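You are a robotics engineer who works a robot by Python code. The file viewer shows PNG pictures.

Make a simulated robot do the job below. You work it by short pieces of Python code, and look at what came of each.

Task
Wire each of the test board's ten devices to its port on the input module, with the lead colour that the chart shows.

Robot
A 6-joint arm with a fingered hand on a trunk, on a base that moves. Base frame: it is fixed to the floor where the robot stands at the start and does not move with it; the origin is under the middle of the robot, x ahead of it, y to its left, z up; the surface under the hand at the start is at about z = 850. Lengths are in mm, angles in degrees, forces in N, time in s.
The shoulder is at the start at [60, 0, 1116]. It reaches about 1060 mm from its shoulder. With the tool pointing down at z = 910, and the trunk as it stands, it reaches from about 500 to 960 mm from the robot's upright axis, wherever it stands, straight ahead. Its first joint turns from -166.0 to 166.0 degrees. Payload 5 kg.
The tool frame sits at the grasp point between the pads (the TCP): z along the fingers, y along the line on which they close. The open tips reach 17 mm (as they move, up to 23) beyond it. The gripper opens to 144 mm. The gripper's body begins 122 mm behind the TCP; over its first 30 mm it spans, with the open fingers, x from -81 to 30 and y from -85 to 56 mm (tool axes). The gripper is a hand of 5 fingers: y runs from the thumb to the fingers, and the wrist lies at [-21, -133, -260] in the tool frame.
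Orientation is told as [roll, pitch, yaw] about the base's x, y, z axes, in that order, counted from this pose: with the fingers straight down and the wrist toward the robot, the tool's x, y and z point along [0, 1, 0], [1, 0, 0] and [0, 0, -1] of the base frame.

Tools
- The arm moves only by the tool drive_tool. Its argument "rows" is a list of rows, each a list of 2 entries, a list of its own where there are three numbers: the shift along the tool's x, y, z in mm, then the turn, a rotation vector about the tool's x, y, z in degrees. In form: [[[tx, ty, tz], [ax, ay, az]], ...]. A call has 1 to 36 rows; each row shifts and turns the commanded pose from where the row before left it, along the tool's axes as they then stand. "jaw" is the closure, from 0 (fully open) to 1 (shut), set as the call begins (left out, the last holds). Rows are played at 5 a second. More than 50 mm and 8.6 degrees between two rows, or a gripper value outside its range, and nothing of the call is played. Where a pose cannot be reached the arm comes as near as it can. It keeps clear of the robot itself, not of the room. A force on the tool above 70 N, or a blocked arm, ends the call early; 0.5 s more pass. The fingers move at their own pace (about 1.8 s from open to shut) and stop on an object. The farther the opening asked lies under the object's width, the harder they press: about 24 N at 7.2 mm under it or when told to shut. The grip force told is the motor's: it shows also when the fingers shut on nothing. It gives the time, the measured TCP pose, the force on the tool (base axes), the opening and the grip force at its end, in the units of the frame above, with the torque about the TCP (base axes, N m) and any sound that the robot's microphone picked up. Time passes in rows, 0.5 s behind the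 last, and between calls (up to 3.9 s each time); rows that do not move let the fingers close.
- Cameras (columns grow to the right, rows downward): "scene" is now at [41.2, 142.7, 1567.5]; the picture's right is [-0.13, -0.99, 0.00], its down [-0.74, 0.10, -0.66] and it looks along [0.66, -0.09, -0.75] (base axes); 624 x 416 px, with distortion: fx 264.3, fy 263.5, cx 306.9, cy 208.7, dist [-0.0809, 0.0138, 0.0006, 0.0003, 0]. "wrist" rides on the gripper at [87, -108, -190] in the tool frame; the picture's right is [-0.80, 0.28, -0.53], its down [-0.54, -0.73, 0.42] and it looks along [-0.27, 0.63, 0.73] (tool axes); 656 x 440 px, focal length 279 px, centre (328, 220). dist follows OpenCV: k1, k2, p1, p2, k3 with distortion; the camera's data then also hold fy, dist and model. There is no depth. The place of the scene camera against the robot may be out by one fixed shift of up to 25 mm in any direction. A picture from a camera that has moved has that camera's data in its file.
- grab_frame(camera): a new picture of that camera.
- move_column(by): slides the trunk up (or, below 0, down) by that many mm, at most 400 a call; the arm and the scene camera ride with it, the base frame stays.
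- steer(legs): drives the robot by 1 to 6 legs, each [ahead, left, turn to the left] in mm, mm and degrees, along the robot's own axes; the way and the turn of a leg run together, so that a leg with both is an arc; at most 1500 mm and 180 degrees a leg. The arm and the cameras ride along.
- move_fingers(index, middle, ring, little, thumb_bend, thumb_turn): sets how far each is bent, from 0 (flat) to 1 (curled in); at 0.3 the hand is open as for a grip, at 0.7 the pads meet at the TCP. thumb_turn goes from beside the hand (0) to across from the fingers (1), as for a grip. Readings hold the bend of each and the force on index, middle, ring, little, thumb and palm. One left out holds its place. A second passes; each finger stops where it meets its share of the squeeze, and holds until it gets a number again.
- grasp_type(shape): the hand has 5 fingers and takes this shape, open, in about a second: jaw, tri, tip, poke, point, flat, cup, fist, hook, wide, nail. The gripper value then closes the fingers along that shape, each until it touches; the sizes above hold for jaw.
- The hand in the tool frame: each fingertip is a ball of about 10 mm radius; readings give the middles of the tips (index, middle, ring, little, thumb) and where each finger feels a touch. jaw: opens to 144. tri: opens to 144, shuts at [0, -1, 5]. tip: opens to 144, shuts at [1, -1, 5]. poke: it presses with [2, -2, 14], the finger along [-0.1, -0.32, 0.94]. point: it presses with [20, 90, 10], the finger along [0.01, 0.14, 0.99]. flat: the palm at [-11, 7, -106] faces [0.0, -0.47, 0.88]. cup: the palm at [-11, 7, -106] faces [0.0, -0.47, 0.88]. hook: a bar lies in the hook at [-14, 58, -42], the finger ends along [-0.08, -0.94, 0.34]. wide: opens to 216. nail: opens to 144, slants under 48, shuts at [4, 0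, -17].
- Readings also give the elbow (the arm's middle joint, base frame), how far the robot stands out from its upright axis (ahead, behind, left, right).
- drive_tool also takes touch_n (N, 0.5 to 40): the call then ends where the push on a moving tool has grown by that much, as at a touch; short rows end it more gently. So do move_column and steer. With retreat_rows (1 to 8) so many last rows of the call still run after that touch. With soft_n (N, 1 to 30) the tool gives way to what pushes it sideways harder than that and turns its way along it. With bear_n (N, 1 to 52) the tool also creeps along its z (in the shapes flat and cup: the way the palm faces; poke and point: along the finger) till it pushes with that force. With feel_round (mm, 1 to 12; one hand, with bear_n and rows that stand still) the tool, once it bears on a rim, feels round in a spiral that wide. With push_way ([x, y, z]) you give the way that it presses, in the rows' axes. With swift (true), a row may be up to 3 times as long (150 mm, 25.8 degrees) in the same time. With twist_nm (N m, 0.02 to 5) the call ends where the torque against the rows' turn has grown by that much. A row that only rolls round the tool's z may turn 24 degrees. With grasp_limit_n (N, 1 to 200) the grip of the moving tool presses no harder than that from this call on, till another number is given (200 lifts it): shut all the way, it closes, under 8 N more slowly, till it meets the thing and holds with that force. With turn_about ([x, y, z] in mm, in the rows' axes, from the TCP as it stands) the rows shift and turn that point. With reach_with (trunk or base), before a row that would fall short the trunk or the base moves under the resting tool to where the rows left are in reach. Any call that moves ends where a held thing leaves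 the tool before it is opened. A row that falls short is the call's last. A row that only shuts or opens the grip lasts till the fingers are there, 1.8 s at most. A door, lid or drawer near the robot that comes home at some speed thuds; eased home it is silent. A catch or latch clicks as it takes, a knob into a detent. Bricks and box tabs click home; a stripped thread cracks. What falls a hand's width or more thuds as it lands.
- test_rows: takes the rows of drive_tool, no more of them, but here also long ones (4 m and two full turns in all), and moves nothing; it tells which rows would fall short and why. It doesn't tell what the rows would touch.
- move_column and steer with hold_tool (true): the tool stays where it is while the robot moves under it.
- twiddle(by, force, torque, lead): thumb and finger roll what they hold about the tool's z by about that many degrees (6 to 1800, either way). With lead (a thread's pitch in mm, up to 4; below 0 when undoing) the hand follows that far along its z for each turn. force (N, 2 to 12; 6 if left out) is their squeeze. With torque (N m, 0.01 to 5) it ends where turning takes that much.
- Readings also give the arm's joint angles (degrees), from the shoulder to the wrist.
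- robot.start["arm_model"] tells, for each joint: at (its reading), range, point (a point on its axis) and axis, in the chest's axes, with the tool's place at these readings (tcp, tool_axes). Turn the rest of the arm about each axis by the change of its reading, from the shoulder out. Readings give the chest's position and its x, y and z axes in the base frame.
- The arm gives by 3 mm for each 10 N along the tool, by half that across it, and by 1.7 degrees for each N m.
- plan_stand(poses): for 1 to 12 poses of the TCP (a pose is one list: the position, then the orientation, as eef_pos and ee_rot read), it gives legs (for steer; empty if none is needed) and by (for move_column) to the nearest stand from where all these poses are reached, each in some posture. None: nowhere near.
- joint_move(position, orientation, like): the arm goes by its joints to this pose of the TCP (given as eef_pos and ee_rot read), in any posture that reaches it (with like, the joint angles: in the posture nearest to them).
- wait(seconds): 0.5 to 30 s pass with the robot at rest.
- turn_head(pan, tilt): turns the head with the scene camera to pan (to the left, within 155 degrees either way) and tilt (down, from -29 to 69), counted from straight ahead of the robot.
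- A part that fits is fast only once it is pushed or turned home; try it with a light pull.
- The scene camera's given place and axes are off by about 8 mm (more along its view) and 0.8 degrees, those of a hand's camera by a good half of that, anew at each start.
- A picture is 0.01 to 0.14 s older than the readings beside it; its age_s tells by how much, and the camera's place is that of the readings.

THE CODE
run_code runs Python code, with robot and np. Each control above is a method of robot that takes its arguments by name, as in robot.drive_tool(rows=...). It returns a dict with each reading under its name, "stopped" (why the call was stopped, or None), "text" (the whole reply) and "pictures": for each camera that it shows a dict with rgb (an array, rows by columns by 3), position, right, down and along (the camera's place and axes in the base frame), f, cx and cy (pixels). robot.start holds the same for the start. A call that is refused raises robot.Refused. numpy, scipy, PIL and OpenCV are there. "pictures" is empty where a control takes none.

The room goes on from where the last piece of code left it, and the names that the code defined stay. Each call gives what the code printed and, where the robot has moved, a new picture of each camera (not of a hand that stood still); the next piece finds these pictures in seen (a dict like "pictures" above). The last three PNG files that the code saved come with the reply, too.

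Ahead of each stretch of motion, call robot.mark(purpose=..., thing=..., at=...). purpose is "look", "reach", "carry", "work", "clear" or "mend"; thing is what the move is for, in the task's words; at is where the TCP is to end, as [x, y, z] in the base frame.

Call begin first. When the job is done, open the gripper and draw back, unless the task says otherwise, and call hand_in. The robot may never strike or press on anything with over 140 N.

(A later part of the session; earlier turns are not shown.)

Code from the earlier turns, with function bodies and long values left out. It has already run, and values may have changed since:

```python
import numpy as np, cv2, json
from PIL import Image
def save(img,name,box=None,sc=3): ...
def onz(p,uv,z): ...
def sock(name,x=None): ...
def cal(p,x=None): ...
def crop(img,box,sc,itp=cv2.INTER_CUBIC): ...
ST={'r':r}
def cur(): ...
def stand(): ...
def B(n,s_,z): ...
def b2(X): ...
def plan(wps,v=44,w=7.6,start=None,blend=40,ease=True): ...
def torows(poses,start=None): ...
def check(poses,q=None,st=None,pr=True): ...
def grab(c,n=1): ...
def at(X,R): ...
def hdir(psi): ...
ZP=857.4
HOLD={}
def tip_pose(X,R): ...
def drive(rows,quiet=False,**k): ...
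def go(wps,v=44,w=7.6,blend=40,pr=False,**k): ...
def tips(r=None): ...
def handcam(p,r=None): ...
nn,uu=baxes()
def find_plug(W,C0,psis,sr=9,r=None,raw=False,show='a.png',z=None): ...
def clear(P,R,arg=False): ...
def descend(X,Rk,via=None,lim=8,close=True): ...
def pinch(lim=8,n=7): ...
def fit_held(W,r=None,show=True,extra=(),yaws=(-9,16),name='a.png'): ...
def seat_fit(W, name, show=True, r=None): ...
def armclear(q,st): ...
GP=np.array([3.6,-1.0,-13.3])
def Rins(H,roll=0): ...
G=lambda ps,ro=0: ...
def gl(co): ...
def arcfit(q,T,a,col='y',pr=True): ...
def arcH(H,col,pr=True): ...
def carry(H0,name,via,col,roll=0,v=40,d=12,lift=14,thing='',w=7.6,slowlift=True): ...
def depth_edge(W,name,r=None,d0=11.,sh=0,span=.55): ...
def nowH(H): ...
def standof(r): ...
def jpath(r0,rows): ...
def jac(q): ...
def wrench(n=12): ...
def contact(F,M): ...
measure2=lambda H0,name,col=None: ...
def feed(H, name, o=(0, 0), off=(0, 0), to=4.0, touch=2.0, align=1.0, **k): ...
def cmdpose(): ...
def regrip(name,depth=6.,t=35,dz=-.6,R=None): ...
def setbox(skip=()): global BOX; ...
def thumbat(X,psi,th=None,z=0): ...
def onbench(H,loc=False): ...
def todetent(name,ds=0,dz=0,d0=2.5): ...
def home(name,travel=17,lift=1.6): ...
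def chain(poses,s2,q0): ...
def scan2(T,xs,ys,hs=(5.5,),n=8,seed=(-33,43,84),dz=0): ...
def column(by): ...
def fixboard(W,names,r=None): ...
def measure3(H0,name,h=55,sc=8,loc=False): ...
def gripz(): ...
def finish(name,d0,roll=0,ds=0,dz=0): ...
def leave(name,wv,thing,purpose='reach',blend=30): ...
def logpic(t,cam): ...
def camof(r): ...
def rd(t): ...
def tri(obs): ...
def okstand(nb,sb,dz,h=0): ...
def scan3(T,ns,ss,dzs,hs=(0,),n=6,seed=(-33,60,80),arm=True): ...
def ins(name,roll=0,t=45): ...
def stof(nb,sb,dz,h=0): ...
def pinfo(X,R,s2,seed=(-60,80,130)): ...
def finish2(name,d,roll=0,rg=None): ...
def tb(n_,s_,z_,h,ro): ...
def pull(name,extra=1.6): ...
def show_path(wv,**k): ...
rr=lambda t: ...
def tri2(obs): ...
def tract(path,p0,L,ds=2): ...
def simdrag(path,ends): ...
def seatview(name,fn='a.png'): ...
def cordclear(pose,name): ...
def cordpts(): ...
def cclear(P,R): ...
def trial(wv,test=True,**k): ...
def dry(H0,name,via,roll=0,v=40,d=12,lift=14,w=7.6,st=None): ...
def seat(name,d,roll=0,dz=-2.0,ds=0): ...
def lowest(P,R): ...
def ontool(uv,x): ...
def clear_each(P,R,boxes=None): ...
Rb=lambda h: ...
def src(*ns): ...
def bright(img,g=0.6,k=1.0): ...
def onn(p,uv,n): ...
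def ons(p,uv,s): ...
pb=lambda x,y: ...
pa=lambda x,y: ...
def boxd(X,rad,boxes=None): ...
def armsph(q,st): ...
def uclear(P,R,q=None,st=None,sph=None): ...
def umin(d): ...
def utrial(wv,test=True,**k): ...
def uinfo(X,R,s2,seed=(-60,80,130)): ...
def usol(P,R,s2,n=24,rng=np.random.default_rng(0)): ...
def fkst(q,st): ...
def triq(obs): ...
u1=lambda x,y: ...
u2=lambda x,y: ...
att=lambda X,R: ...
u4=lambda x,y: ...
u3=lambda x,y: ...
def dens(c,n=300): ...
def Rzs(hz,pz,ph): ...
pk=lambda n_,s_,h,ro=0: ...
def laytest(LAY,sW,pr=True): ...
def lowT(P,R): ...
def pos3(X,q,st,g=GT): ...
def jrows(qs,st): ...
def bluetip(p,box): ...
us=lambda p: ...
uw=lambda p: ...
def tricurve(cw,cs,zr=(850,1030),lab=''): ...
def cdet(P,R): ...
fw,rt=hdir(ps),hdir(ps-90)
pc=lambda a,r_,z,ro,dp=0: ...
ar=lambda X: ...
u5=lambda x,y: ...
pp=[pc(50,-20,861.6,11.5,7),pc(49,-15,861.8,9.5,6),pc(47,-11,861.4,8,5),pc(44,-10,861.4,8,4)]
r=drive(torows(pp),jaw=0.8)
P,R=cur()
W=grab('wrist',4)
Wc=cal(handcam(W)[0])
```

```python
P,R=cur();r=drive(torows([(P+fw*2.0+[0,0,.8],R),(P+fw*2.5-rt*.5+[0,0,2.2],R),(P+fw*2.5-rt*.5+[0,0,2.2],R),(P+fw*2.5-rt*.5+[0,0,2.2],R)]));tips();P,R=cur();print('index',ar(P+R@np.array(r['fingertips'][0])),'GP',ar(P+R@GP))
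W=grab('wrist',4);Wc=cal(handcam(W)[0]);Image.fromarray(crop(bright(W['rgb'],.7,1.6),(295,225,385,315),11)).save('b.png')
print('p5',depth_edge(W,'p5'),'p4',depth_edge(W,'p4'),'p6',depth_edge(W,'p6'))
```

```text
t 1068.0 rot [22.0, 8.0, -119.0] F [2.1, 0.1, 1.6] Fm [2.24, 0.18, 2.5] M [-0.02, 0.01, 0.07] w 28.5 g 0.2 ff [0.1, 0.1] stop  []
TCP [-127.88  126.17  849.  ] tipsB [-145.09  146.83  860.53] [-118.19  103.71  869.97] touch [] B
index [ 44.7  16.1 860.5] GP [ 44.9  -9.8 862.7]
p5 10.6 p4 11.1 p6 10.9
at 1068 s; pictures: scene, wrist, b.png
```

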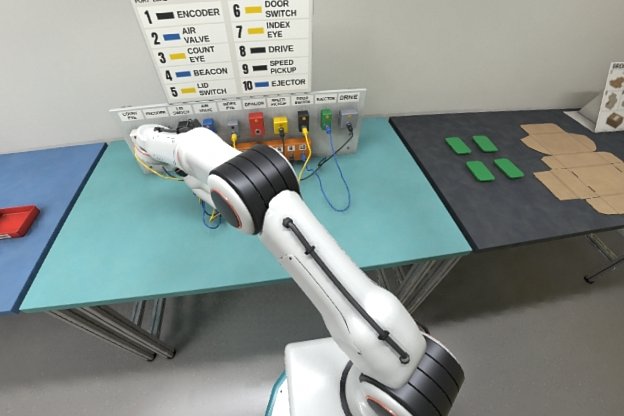

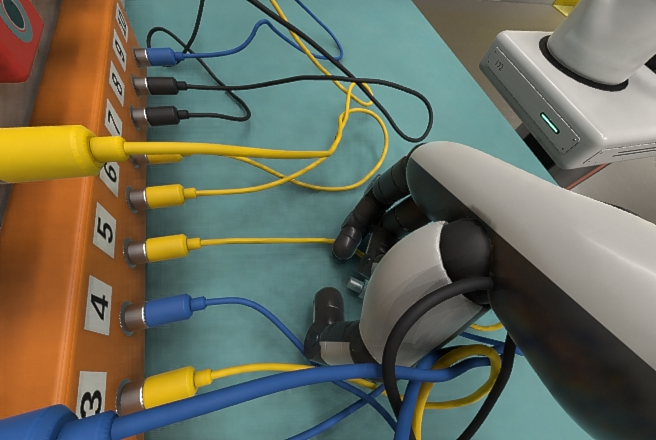

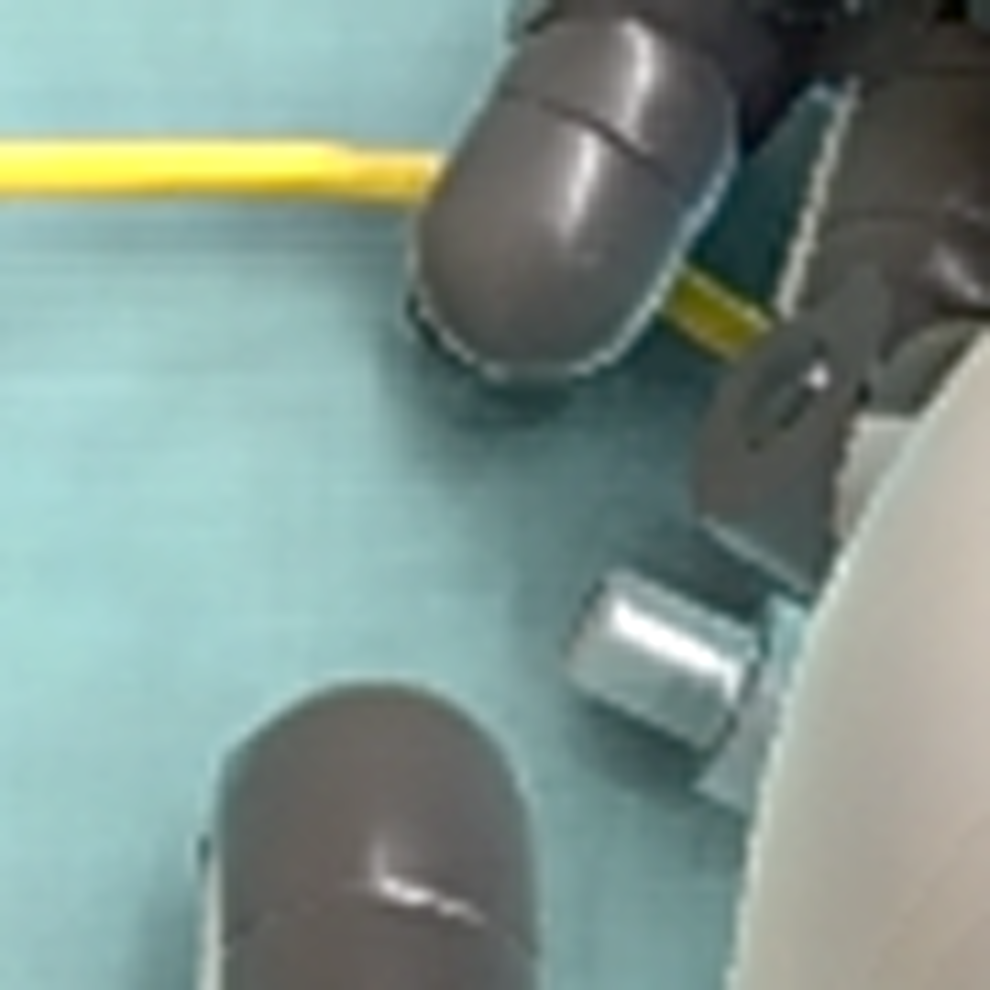

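```python
Wc=cal(handcam(W)[0]);u11=lambda x,y:np.array([295+x/11-.5,225+y/11-.5]);a1,a2=ar(onz(Wc,u11(597,618),ZP)),ar(onz(Wc,u11(730,700),ZP));print(a1,a2)
s0=cmdpose();P,R=s0
pp=[(P+[0,0,1.3],R),(P+[0,0,2.4],R),(P+[0,0,2.4],R)]+plan([(P+[0,0,2.4]-fw*24-rt*1,R)],v=4,start=(P+[0,0,2.4],R),ease=False)
r=drive(torows(pp,s0),touch_n=3.2);tips();P,R=cur();print('index',ar(P+R@np.array(r['fingertips'][0])),'GP',ar(P+R@GP))
W=grab('wrist',4);Wc=cal(handcam(W)[0]);Image.fromarray(crop(bright(W['rgb'],.7,1.6),(295,225,385,315),11)).save('b.png')
```

```text
[ 30.6  -8.8 857.4] [ 19.5 -10.9 857.4]
t 1070.4 rot [22.0, 8.1, -119.2] F [0.3, -0.7, 0.1] Fm None M [0.05, 0.07, -0.05] w 30.4 g 0.1 ff [0.1, 0.0] stop  []
TCP [-146.42  111.78  851.8 ] tipsB [-164.8   131.85  864.4 ] [-137.06   91.28  872.54] touch [] B
index [ 19.9  15.5 864.4] GP [ 21.4 -10.6 865.5]
at 1071 s; pictures: scene, wrist, b.png
```

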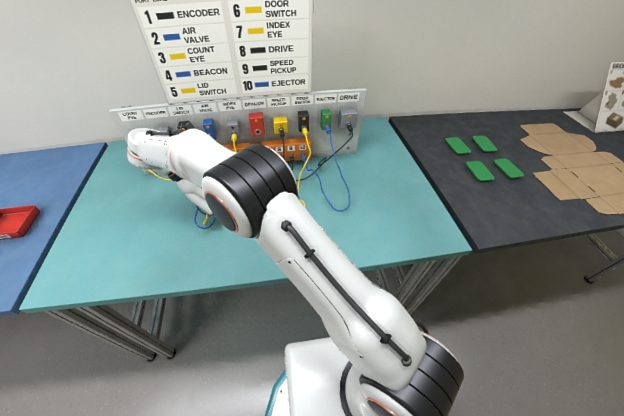

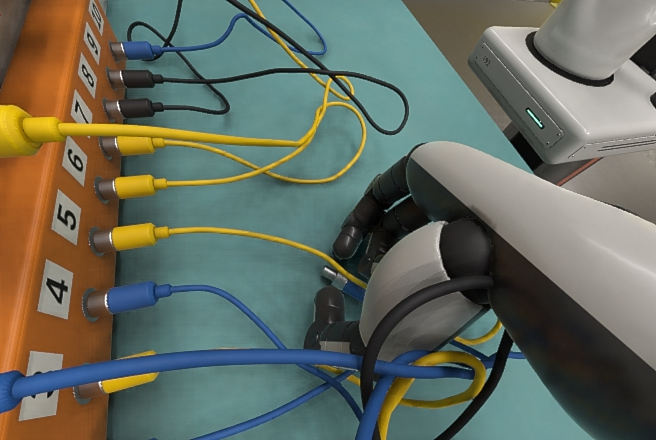

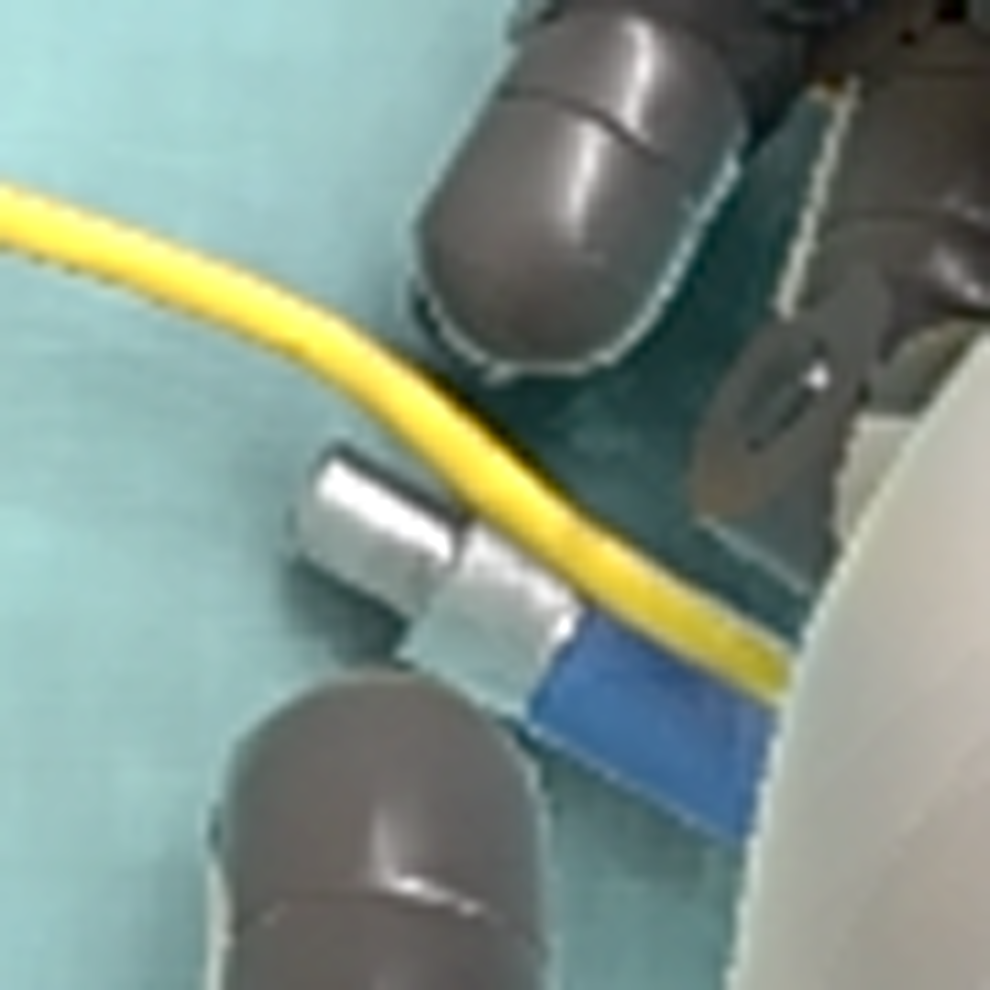

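```python
W=grab('wrist',8);Wc=cal(handcam(W)[0]);T0=onz(Wc,u11(320,497),ZP);M0=onz(Wc,u11(560,660),ZP);ps0=np.degrees(np.arctan2(*(T0-M0)[[1,0]]));C0=T0-hdir(ps0)*33;print(ar(T0),ar(C0),ps0,np.linalg.norm(T0-M0))
C2,ps2=find_plug(W,C0,np.arange(ps0-6,ps0+7,3),2);print(ar(C2));P,R=cur();print('hand heading',np.degrees(np.arctan2(R[1,0],R[0,0])))
save(W['rgb'],'b.png',box=(270,230,560,440),sc=4)
```

```text
[ 29.4  -7.2 857.4] [ -2.7 -14.8 857.4] -43.81620054491256 21.463262155626868
plug [-167.03   96.67  857.4 ] psi -44.3 score 0.68
[ -2.5 -11.7 857.4]
hand heading -32.458205607676874
at 1071 s; pictures: a.png, b.png
```

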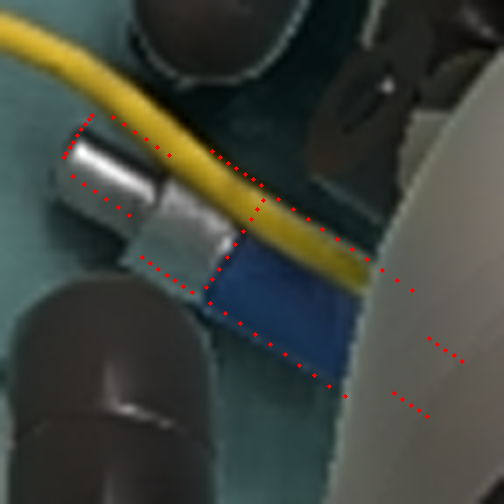

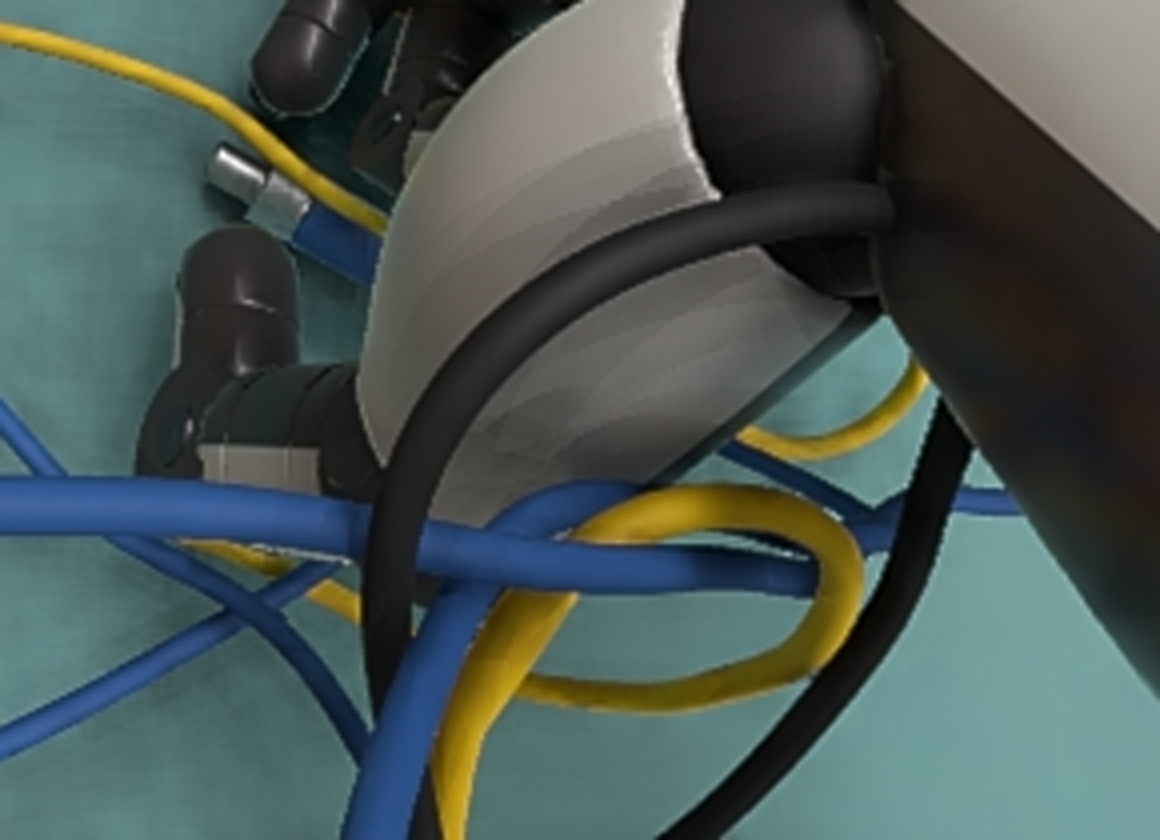

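```python
Cg=C0+hdir(ps0)*4+hdir(ps0-90)*1.0;Rk=G(-38,4)
robot.mark(purpose='mend',thing="draw the last plug out from under port 5's cord",at=at(Cg,Rk)[0].tolist())
r=go([at(Cg+[0,0,5.5],Rk)],v=7,w=3,touch_n=5,quiet=True)
if not r['stopped']:
    P,R=cur();r=go([(P+[0,0,-1.5],R),(P+[0,0,-8],R)],v=2.5,touch_n=2.5,blend=2);tips()
    r=pinch(13,6)
W=grab('wrist',4);H0=fit_held(W,yaws=(-12,16))
```

```text
t 1073.6 rot [21.8, 4.0, -128.3] F [-0.1, -0.4, 2.6] Fm None M [0.04, 0.03, -0.03] w 29.6 g 0.0 ff [1.8, 0.0] stop stopped in row 5: the force on the tool changed by as much as was aske []
TCP [-161.39   98.84  846.6 ] tipsB [-182.    115.08  861.11] [-146.91   77.74  866.7 ] touch [[-4.1, 21.9, -7.2]] B [-181.4   110.44  850.22]
t 1076.5 rot [21.9, 4.0, -128.3] F [1.3, -1.0, 3.3] Fm [0.88, -0.67, 3.45] M [0.03, 0.06, -0.01] w 8.0 g 13.7 ff [11.7, 11.7] stop  []
TCP [-161.23   99.36  844.3 ] tipsB [-171.01  107.68  860.7 ] [-153.27   85.85  863.92] touch [[4.6, 5.5, -14.2], [1.3, -9.6, -16.1]] B [-166.48  103.37  858.77] [-158.84   89.89  860.36]
held: fwd -3.9 left 4.26 yaw -8.9 (tip left -0.86) score 0.72
at 1077 s; pictures: scene, wrist, a.png
```

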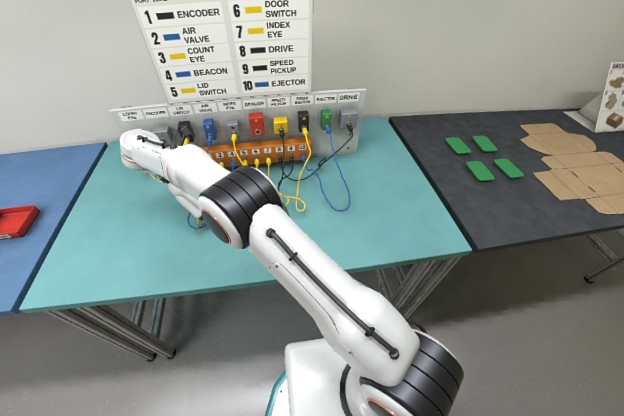

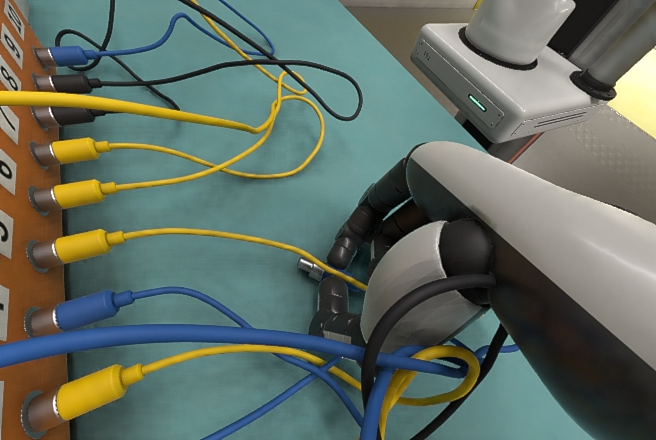

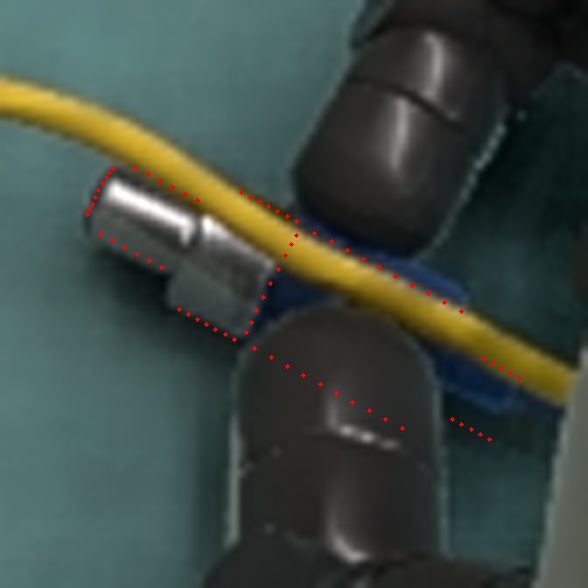

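```python
P,R=cur();g0=P+R@GP;print(b2(g0));Rk=G(-34,3)
wv=[(P+[0,0,4],R),at(B(-176,135,b2(g0)[2]+5),G(-36,4)),at(B(-182,170,b2(g0)[2]+4),Rk),at(B(-182,172,b2(g0)[2]+1.2),Rk)]
robot.mark(purpose='mend',thing="draw the last plug out from under port 5's cord",at=wv[-1][0].tolist())
r=go(wv,v=6,w=3,blend=4,touch_n=7);tips();W=grab('wrist',4);H0=fit_held(W,yaws=(-14,20));print(r['finger forces'])
```

```text
[-162.38   98.21  858.02]
t 1080.3 rot [21.8, 3.1, -123.9] F [-0.2, 2.5, 5.0] Fm None M [-0.03, 0.0, 0.01] w 6.8 g 13.1 ff [10.8, 13.1] stop  []
TCP [-182.78  172.07  847.4 ] tipsB [-191.05  180.03  863.71] [-175.66  157.77  866.78] touch [[0.4, 4.2, -10.5], [0.1, -8.9, -10.7]] B [-188.51  173.5   857.06] [-180.51  163.15  857.84]
held: fwd -3.1 left 4.29 yaw 0.4 (tip left 4.54) score 0.65
[10.8, 0.0, 0.0, 0.0, 13.1, 0.0]
at 1080 s; pictures: scene, wrist, a.png
```

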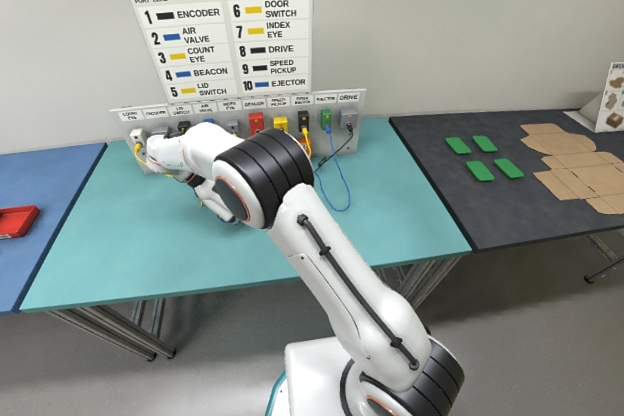

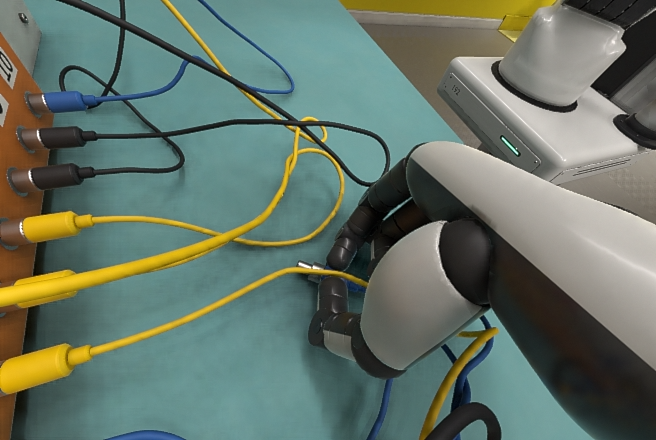

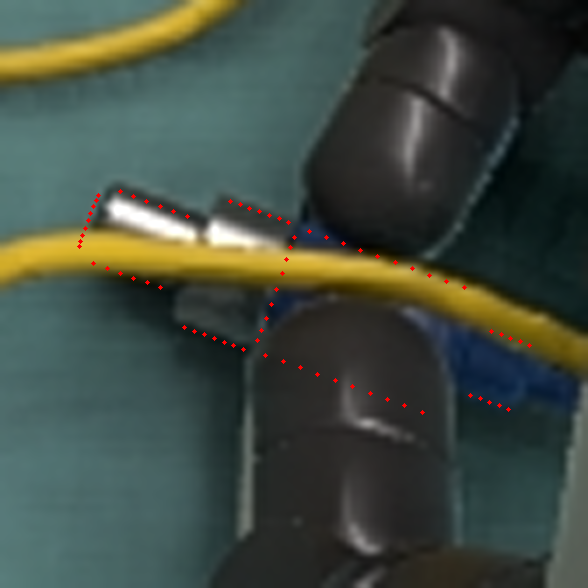

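```python
P,R=cur();r=drive(torows([(P+[0,0,1],R),(P+[0,0,2],R),(P+[0,0,4],R),(P+[0,0,9],R),(P+[0,0,14],R)]),jaw=0.72);tips()
W=grab('wrist',4);Image.fromarray(crop(bright(W['rgb'],.8,1.3),(260,210,400,350),7)).save('b.png')
```

```text
t 1083.0 rot [21.8, 2.9, -124.0] F [-0.3, 0.1, -0.2] Fm None M [0.05, -0.02, 0.0] w 40.6 g 0.0 ff [0.0, 0.0] stop  []
TCP [-183.07  173.04  858.3 ] tipsB [-206.5   195.24  871.66] [-167.56  146.25  877.7 ] touch [] B
at 1083 s; pictures: scene, wrist, b.png
```

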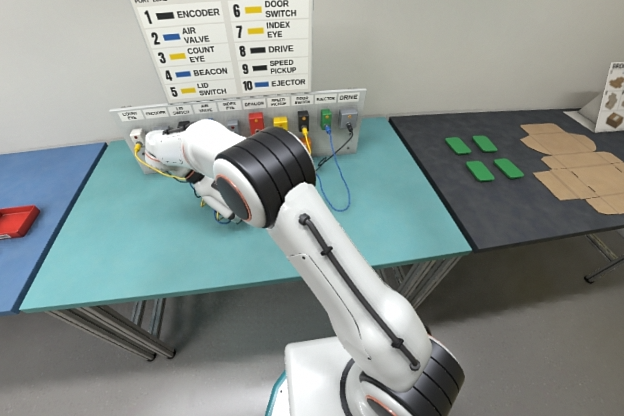

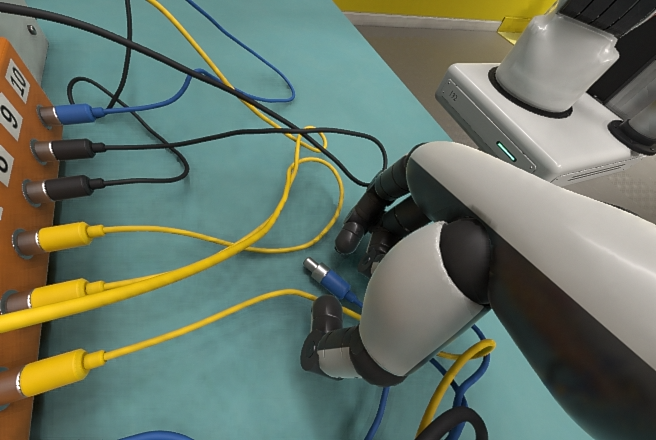

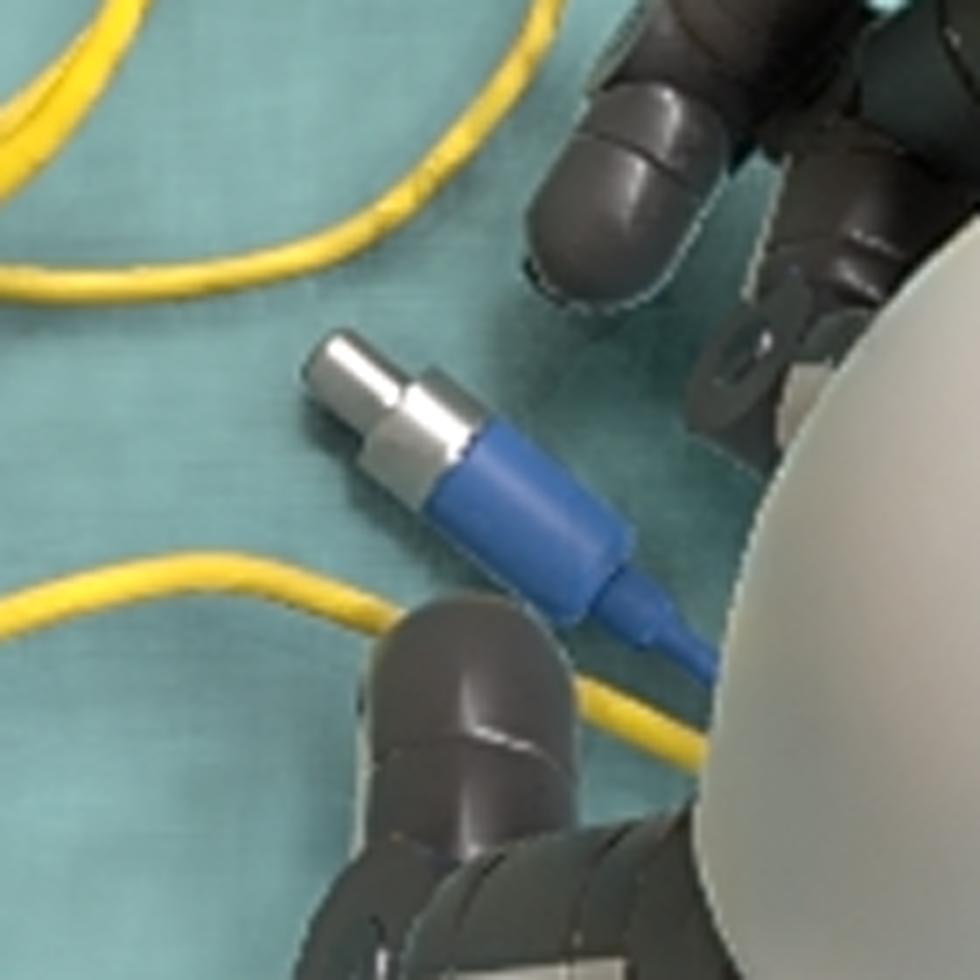

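```python
W=grab('wrist',6);Wc=cal(handcam(W)[0]);u7=lambda x,y:np.array([260+x/7-.5,210+y/7-.5]);T0=onz(Wc,u7(325,352),ZP);C0=onz(Wc,u7(525,520),ZP);ps0=np.degrees(np.arctan2(*(T0-C0)[[1,0]]))
C,ps=find_plug(W,C0,np.arange(ps0-9,ps0+10,3),4);fw,rt=hdir(ps),hdir(ps-90)
for uv in((220,570),(320,595),(390,620),(590,700),(690,750)): print(ar(onz(Wc,u7(*uv),852.5)),ar(onz(Wc,u7(*uv),857)))
for uv in((330,250),(420,185),(500,95)): print('other loop',ar(onz(Wc,u7(*uv),852.5)))
for ro in(2,5): print(pinfo(C,G(ps-3,ro),stand(),seed=(-65,125,140)),cdet(*at(C,G(ps-3,ro))))
```

```text
plug [-187.58  166.69  857.4 ] psi -54.4 score 0.69
[ 24.7 -26.9 852.5] [ 23.9 -28.4 857. ]
[ 14.  -21.5 852.5] [ 13.4 -23.  857. ]
[  6.  -18.3 852.5] [  5.5 -20.  857. ]
[-17.6 -10.2 852.5] [-17.6 -12.  857. ]
[-30.   -7.  852.5] [-29.7  -8.9 857. ]
other loop [ 42.5  14.3 852.5]
other loop [ 40.1  30.2 852.5]
other loop [ 41.1  49.6 852.5]
[-36, 56, 54, -66, 138, 143] e 0.000 sv 0.17 arm 50 hand 48 {'bk': (-25, 22), 'ya': (4, 22)}
[-36, 53, 59, -60, 130, 150] e 0.000 sv 0.20 arm 62 hand 57 {'bk': (-18, 22)}
at 1083 s; pictures: a.png
```

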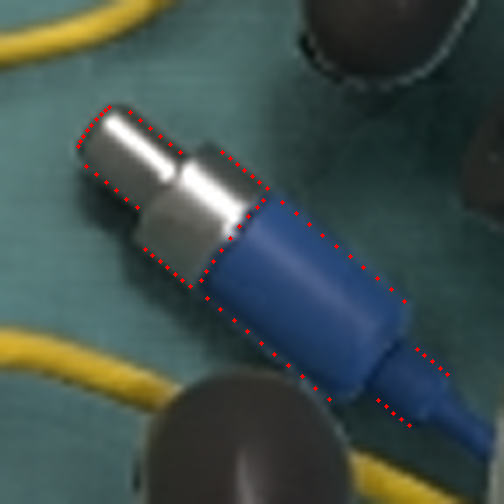

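```python
pc=lambda a,r_,z,ro,h:at(np.r_[(C+fw*a+rt*r_)[:2],z],G(h,ro))
wv=[pc(-1,2,ZP+11,2,-48),pc(-1,6,ZP+5.6,1.5,-54),pc(-1,17,ZP+5.2,1.5,-55)];t=trial(wv,v=5,w=6,blend=2)
if 'every row' in t['text']:
    robot.mark(purpose='reach',thing="port 4's blue lead, free plug (for the beacon)",at=pc(0,15,ZP,1,-55)[0].tolist())
    r=go(wv,v=5,w=6,blend=2,jaw=0.84);tips();W=grab('wrist',4);C2,ps2=find_plug(W,C+rt*10,np.arange(ps-15,ps+16,5),8);print(ar(C2))
    Image.fromarray(crop(bright(W['rgb'],.8,1.3),(260,210,400,350),7)).save('b.png')
```

```text
n 7 end q [-36.0, 52.0, 61.0, -63.0, 133.0, 146.0] max err 0.0002 min sv 0.19 max dq 5.7 qmin [-39.0, 46.0, 59.0, -65.0, 120.0, 141.0] qmax [-36.0, 53.0, 69.0, -63.0, 134.0, 146.0]
clear [75, 70, 64, 57, 57, 59, 60] 
cord [6, 2, -5, -13, -12, -9, -7] 
dq [3, 5, 5, 3, 1, 1, 0]
every row is in reach

t 1084.9 rot [22.3, 1.7, -145.0] F [2.1, 0.5, 0.9] Fm None M [0.01, -0.03, 0.01] w 23.7 g 0.1 ff [0.0, 0.0] stop  []
TCP [-200.88  176.61  847.9 ] tipsB [-220.82  185.39  863.53] [-181.4   161.94  865.4 ] touch [] B
plug [-195.57  181.38  857.4 ] psi -60.5 score 0.76
[  8.7  14.3 857.4]
at 1085 s; pictures: scene, wrist, a.png, b.png
```

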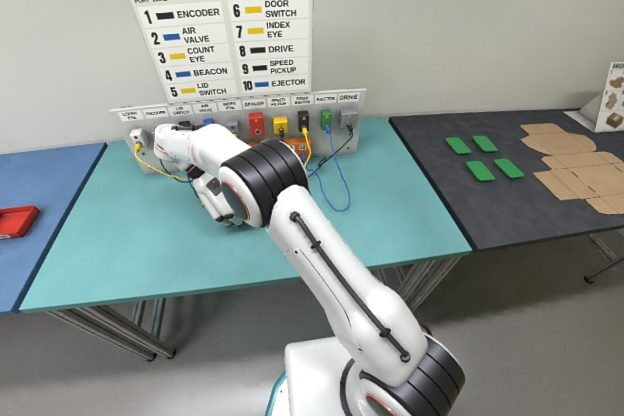

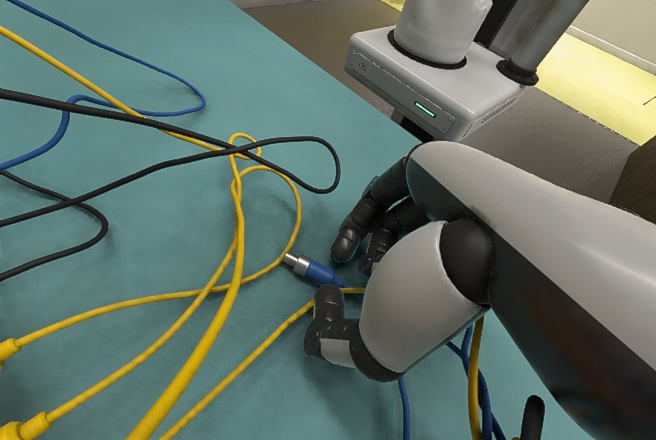

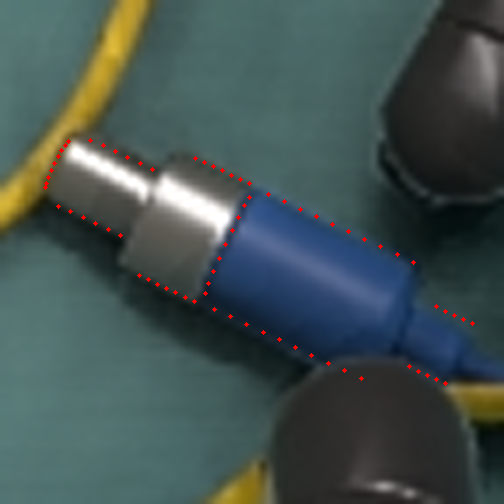

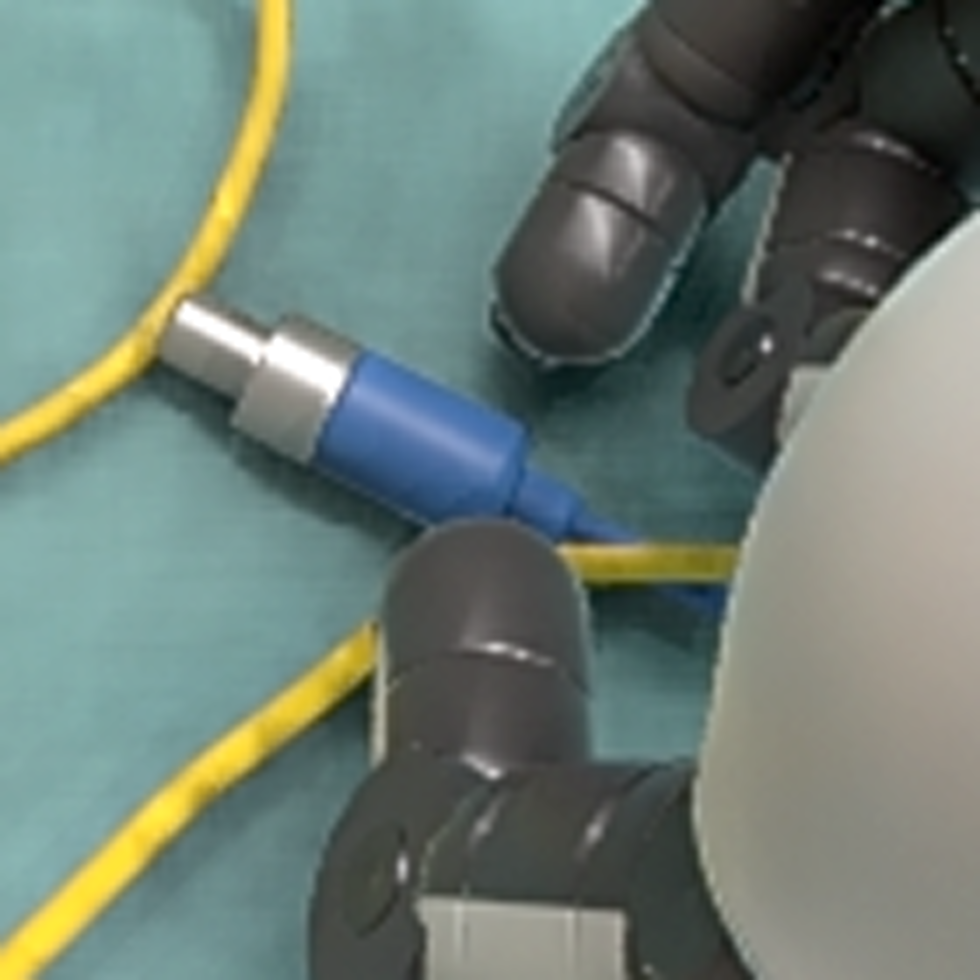

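```python
C,ps=C2,ps2;fw,rt=hdir(ps),hdir(ps-90);P,R=cur()
wv=[(P+[0,0,7]+fw*2,R),pc(0,0,ZP+12,1,ps-1)];t=trial(wv,v=5,w=4,blend=3)
if 'every row' in t['text']:
    r=go(wv,v=5,w=4,blend=3);tips();W=grab('wrist',4);C,ps=find_plug(W,C,np.arange(ps-15,ps+16,5),6);fw,rt=hdir(ps),hdir(ps-90)
    Image.fromarray(crop(bright(W['rgb'],.8,1.3),(260,210,400,350),7)).save('b.png')
```

```text
n 5 end q [-34.0, 55.0, 56.0, -66.0, 141.0, 143.0] max err 0.0001 min sv 0.16 max dq 3.4 qmin [-36.0, 52.0, 56.0, -66.0, 133.0, 143.0] qmax [-34.0, 55.0, 61.0, -63.0, 141.0, 146.0]
clear [61, 63, 61, 55, 50] 
cord [-8, -6, -8, -11, -11] 
dq [0, 0, 2, 3, 1]
every row is in reach

t 1086.4 rot [21.8, 1.0, -151.5] F [0.3, 0.4, 0.4] Fm None M [-0.01, 0.01, 0.05] w 22.9 g 0.1 ff [0.1, 0.1] stop  []
TCP [-194.18  181.25  857.9 ] tipsB [-215.77  188.48  874.22] [-176.19  168.72  876.64] touch [] B
plug [-203.15  182.27  857.4 ] psi -65.6 score 0.58
at 1087 s; pictures: scene, wrist, a.png, b.png
```

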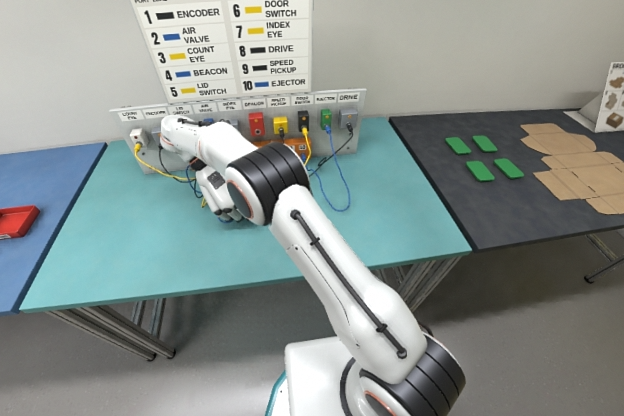

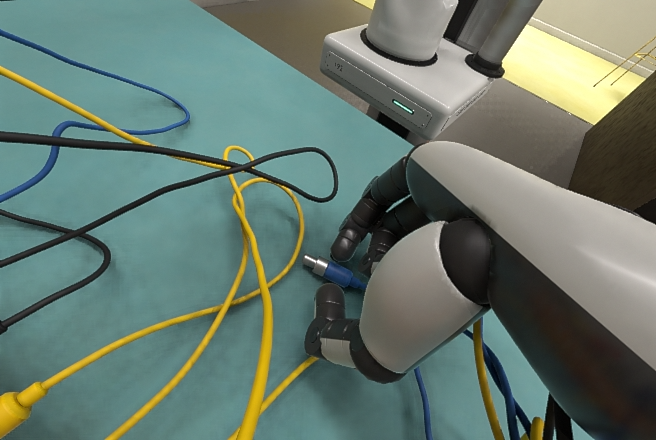

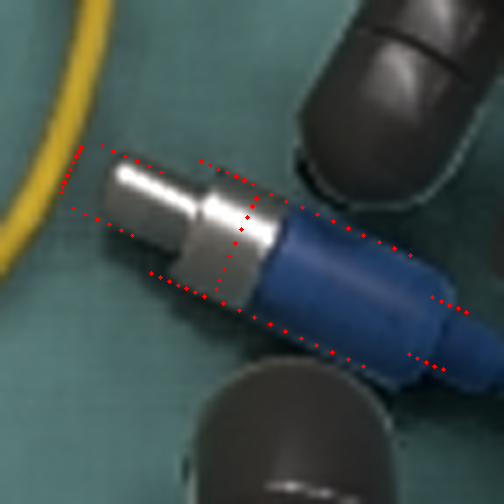

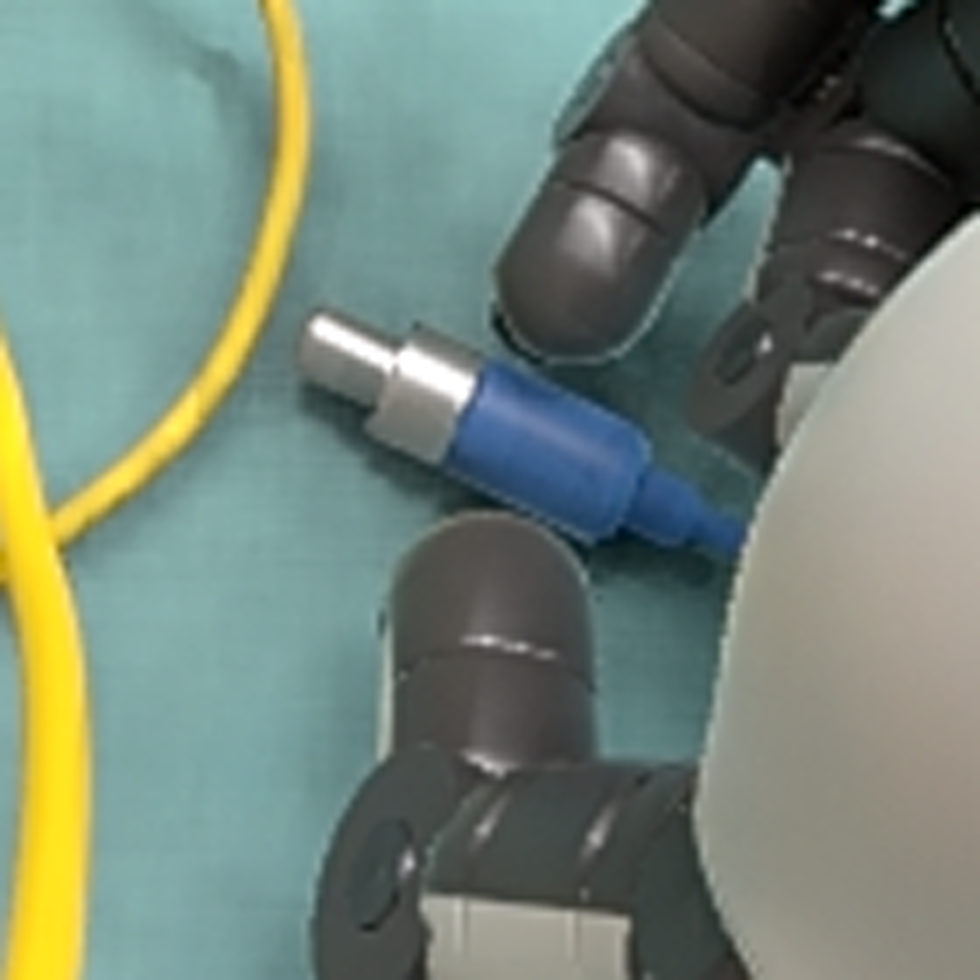

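```python
Wc=cal(handcam(W)[0]);T0=onz(Wc,u7(312,343),ZP);C0=onz(Wc,u7(548,452),ZP);ps0=np.degrees(np.arctan2(*(T0-C0)[[1,0]]))
C,ps=find_plug(W,T0-hdir(ps0)*33,np.arange(ps0-6,ps0+7,3),2,show='b.png');fw,rt=hdir(ps),hdir(ps-90);print(pinfo(C,G(ps-1),stand(),seed=(-65,140,143)))
descend(C-fw*.5,G(ps-1),close=False);r=pinch(13,7);W=grab('wrist',4);H0=onbench(fit_held(W));print(r['joint angles'])
```

```text
plug [-204.64  178.23  857.4 ] psi -65.9 score 0.66
[-34, 57, 54, -65, 144, 146] e 0.000 sv 0.15 arm 37 hand 43
t 1088.6 rot [22.1, -0.1, -156.6] F [0.6, 0.6, 1.8] Fm None M [0.03, -0.01, 0.0] w 22.9 g 0.0 ff [0.1, 0.8] stop stopped in row 5: the force on the tool changed by as much as was aske []
TCP [-204.94  180.24  844.9 ] tipsB [-226.8   185.35  861.64] [-185.03  169.59  863.11] touch [[-2.1, -14.0, -6.7]] B [-193.    171.65  850.29]
t 1090.9 rot [22.1, 0.0, -156.6] F [0.0, -0.1, 2.4] Fm [0.5, -0.05, 2.5] M [0.02, -0.02, -0.02] w 9.4 g 12.8 ff [10.7, 12.7] stop  []
TCP [-205.61  180.99  843.  ] tipsB [-217.79  183.31  859.63] [-191.35  171.17  861.19] touch [[3.3, 5.3, -14.6], [2.1, -10.0, -15.2]] B [-211.4   180.31  857.77] [-197.27  174.3   857.87]
held: fwd -0.6 left 0.50 yaw 3.4 (tip left 2.43) score 0.52
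on bench: dv 0.48 pit -0.18
[-33.8, 56.5, 0.0, 54.4, -64.9, 143.4, 145.9]
at 1091 s; pictures: scene, wrist, b.png, a.png
```

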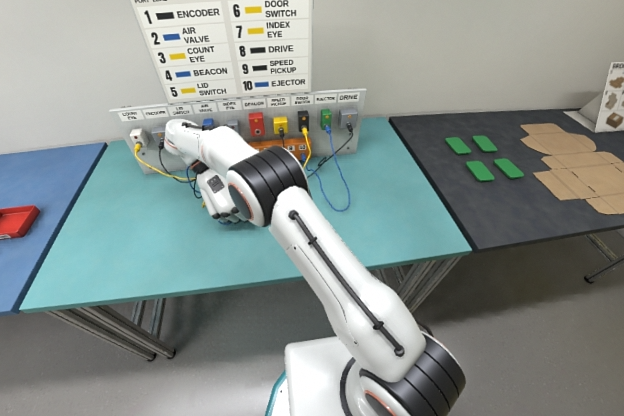

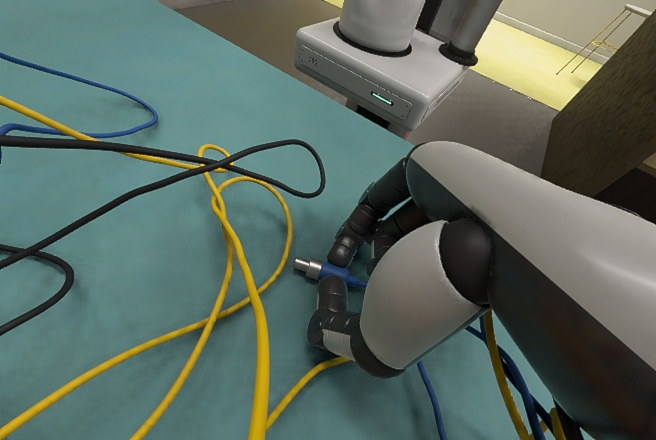

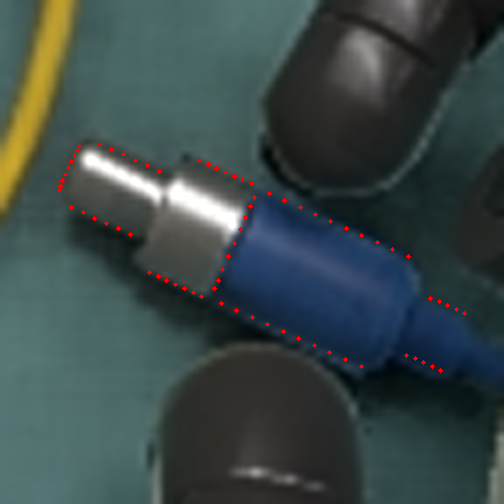

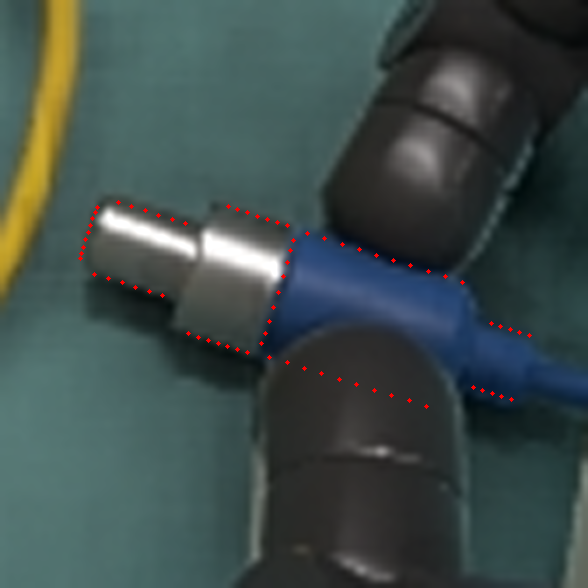

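```python
HOLD['c'],HOLD['a']=H0['c'],H0['a'];P,R=cur();setbox()
wv=[tip_pose(B(-205,245,915),G(-60,0)),tip_pose(B(-180,285,1005),G(-42,0))]
st_=(P+[0,0,14],R);pp=plan(wv,v=12,w=3,blend=25,start=st_,ease=False);o=check(pp);print([(int(min(clear(*p),armclear(x[0],stand()))),cdet(*p)) for p,x in list(zip(pp,o))[::2]])
t=robot.test_rows(rows=torows([(P+[0,0,7],R),st_]+pp))['text'];print(t[:60])
if 'every row' in t:
    robot.mark(purpose='carry',thing="port 4's blue lead to the beacon",at=tip_pose(sock('d6')-nn*11,Rins(H0,0))[0].tolist())
    drive(torows([(P+[0,0,7],R),st_]),quiet=False)
    r=drive(torows(pp,st_),touch_n=3.0);tips();W=grab('wrist',3);Hm=fit_held(W,yaws=(-16,16));S=grab('scene',3);Image.fromarray(crop(S['rgb'],(150,110,330,250),6)).save('b.png')
```

```text
n 14 end q [-32.0, 32.0, 75.0, -77.0, 137.0, 125.0] max err 0.0 min sv 0.16 max dq 3.1 qmin [-34.0, 32.0, 57.0, -77.0, 137.0, 125.0] qmax [-32.0, 53.0, 75.0, -66.0, 144.0, 144.0]
[(54, {'bk': (0, 22)}), (73, {}), (91, {}), (94, {}), (97, {}), (103, {}), (112, {})]
every row is in reach
fingertips at the last pose, as now be
t 1091.8 rot [22.1, -0.1, -156.5] F [0.1, 0.1, -0.6] Fm None M [-0.02, 0.01, -0.01] w 7.6 g 5.8 ff [5.2, 5.2] stop  []
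t 1094.3 rot [22.1, -0.3, -152.4] F [2.7, 1.9, -0.1] Fm None M [-0.05, 0.08, -0.25] w 7.0 g 12.7 ff [11.3, 11.3] stop stopped in row 5: the force on the tool changed by as much as was aske []
TCP [-216.22  206.41  887.9 ] tipsB [-227.94  210.01  905.32] [-202.64  196.31  905.86] touch [[3.8, 5.6, -14.5], [2.5, -8.5, -16.2]] B [-222.06  206.71  902.79] [-209.71  199.66  903.81]
held: fwd -0.6 left 1.50 yaw 4.0 (tip left 3.82) score 0.58
at 1094 s; pictures: scene, wrist, a.png, b.png
```

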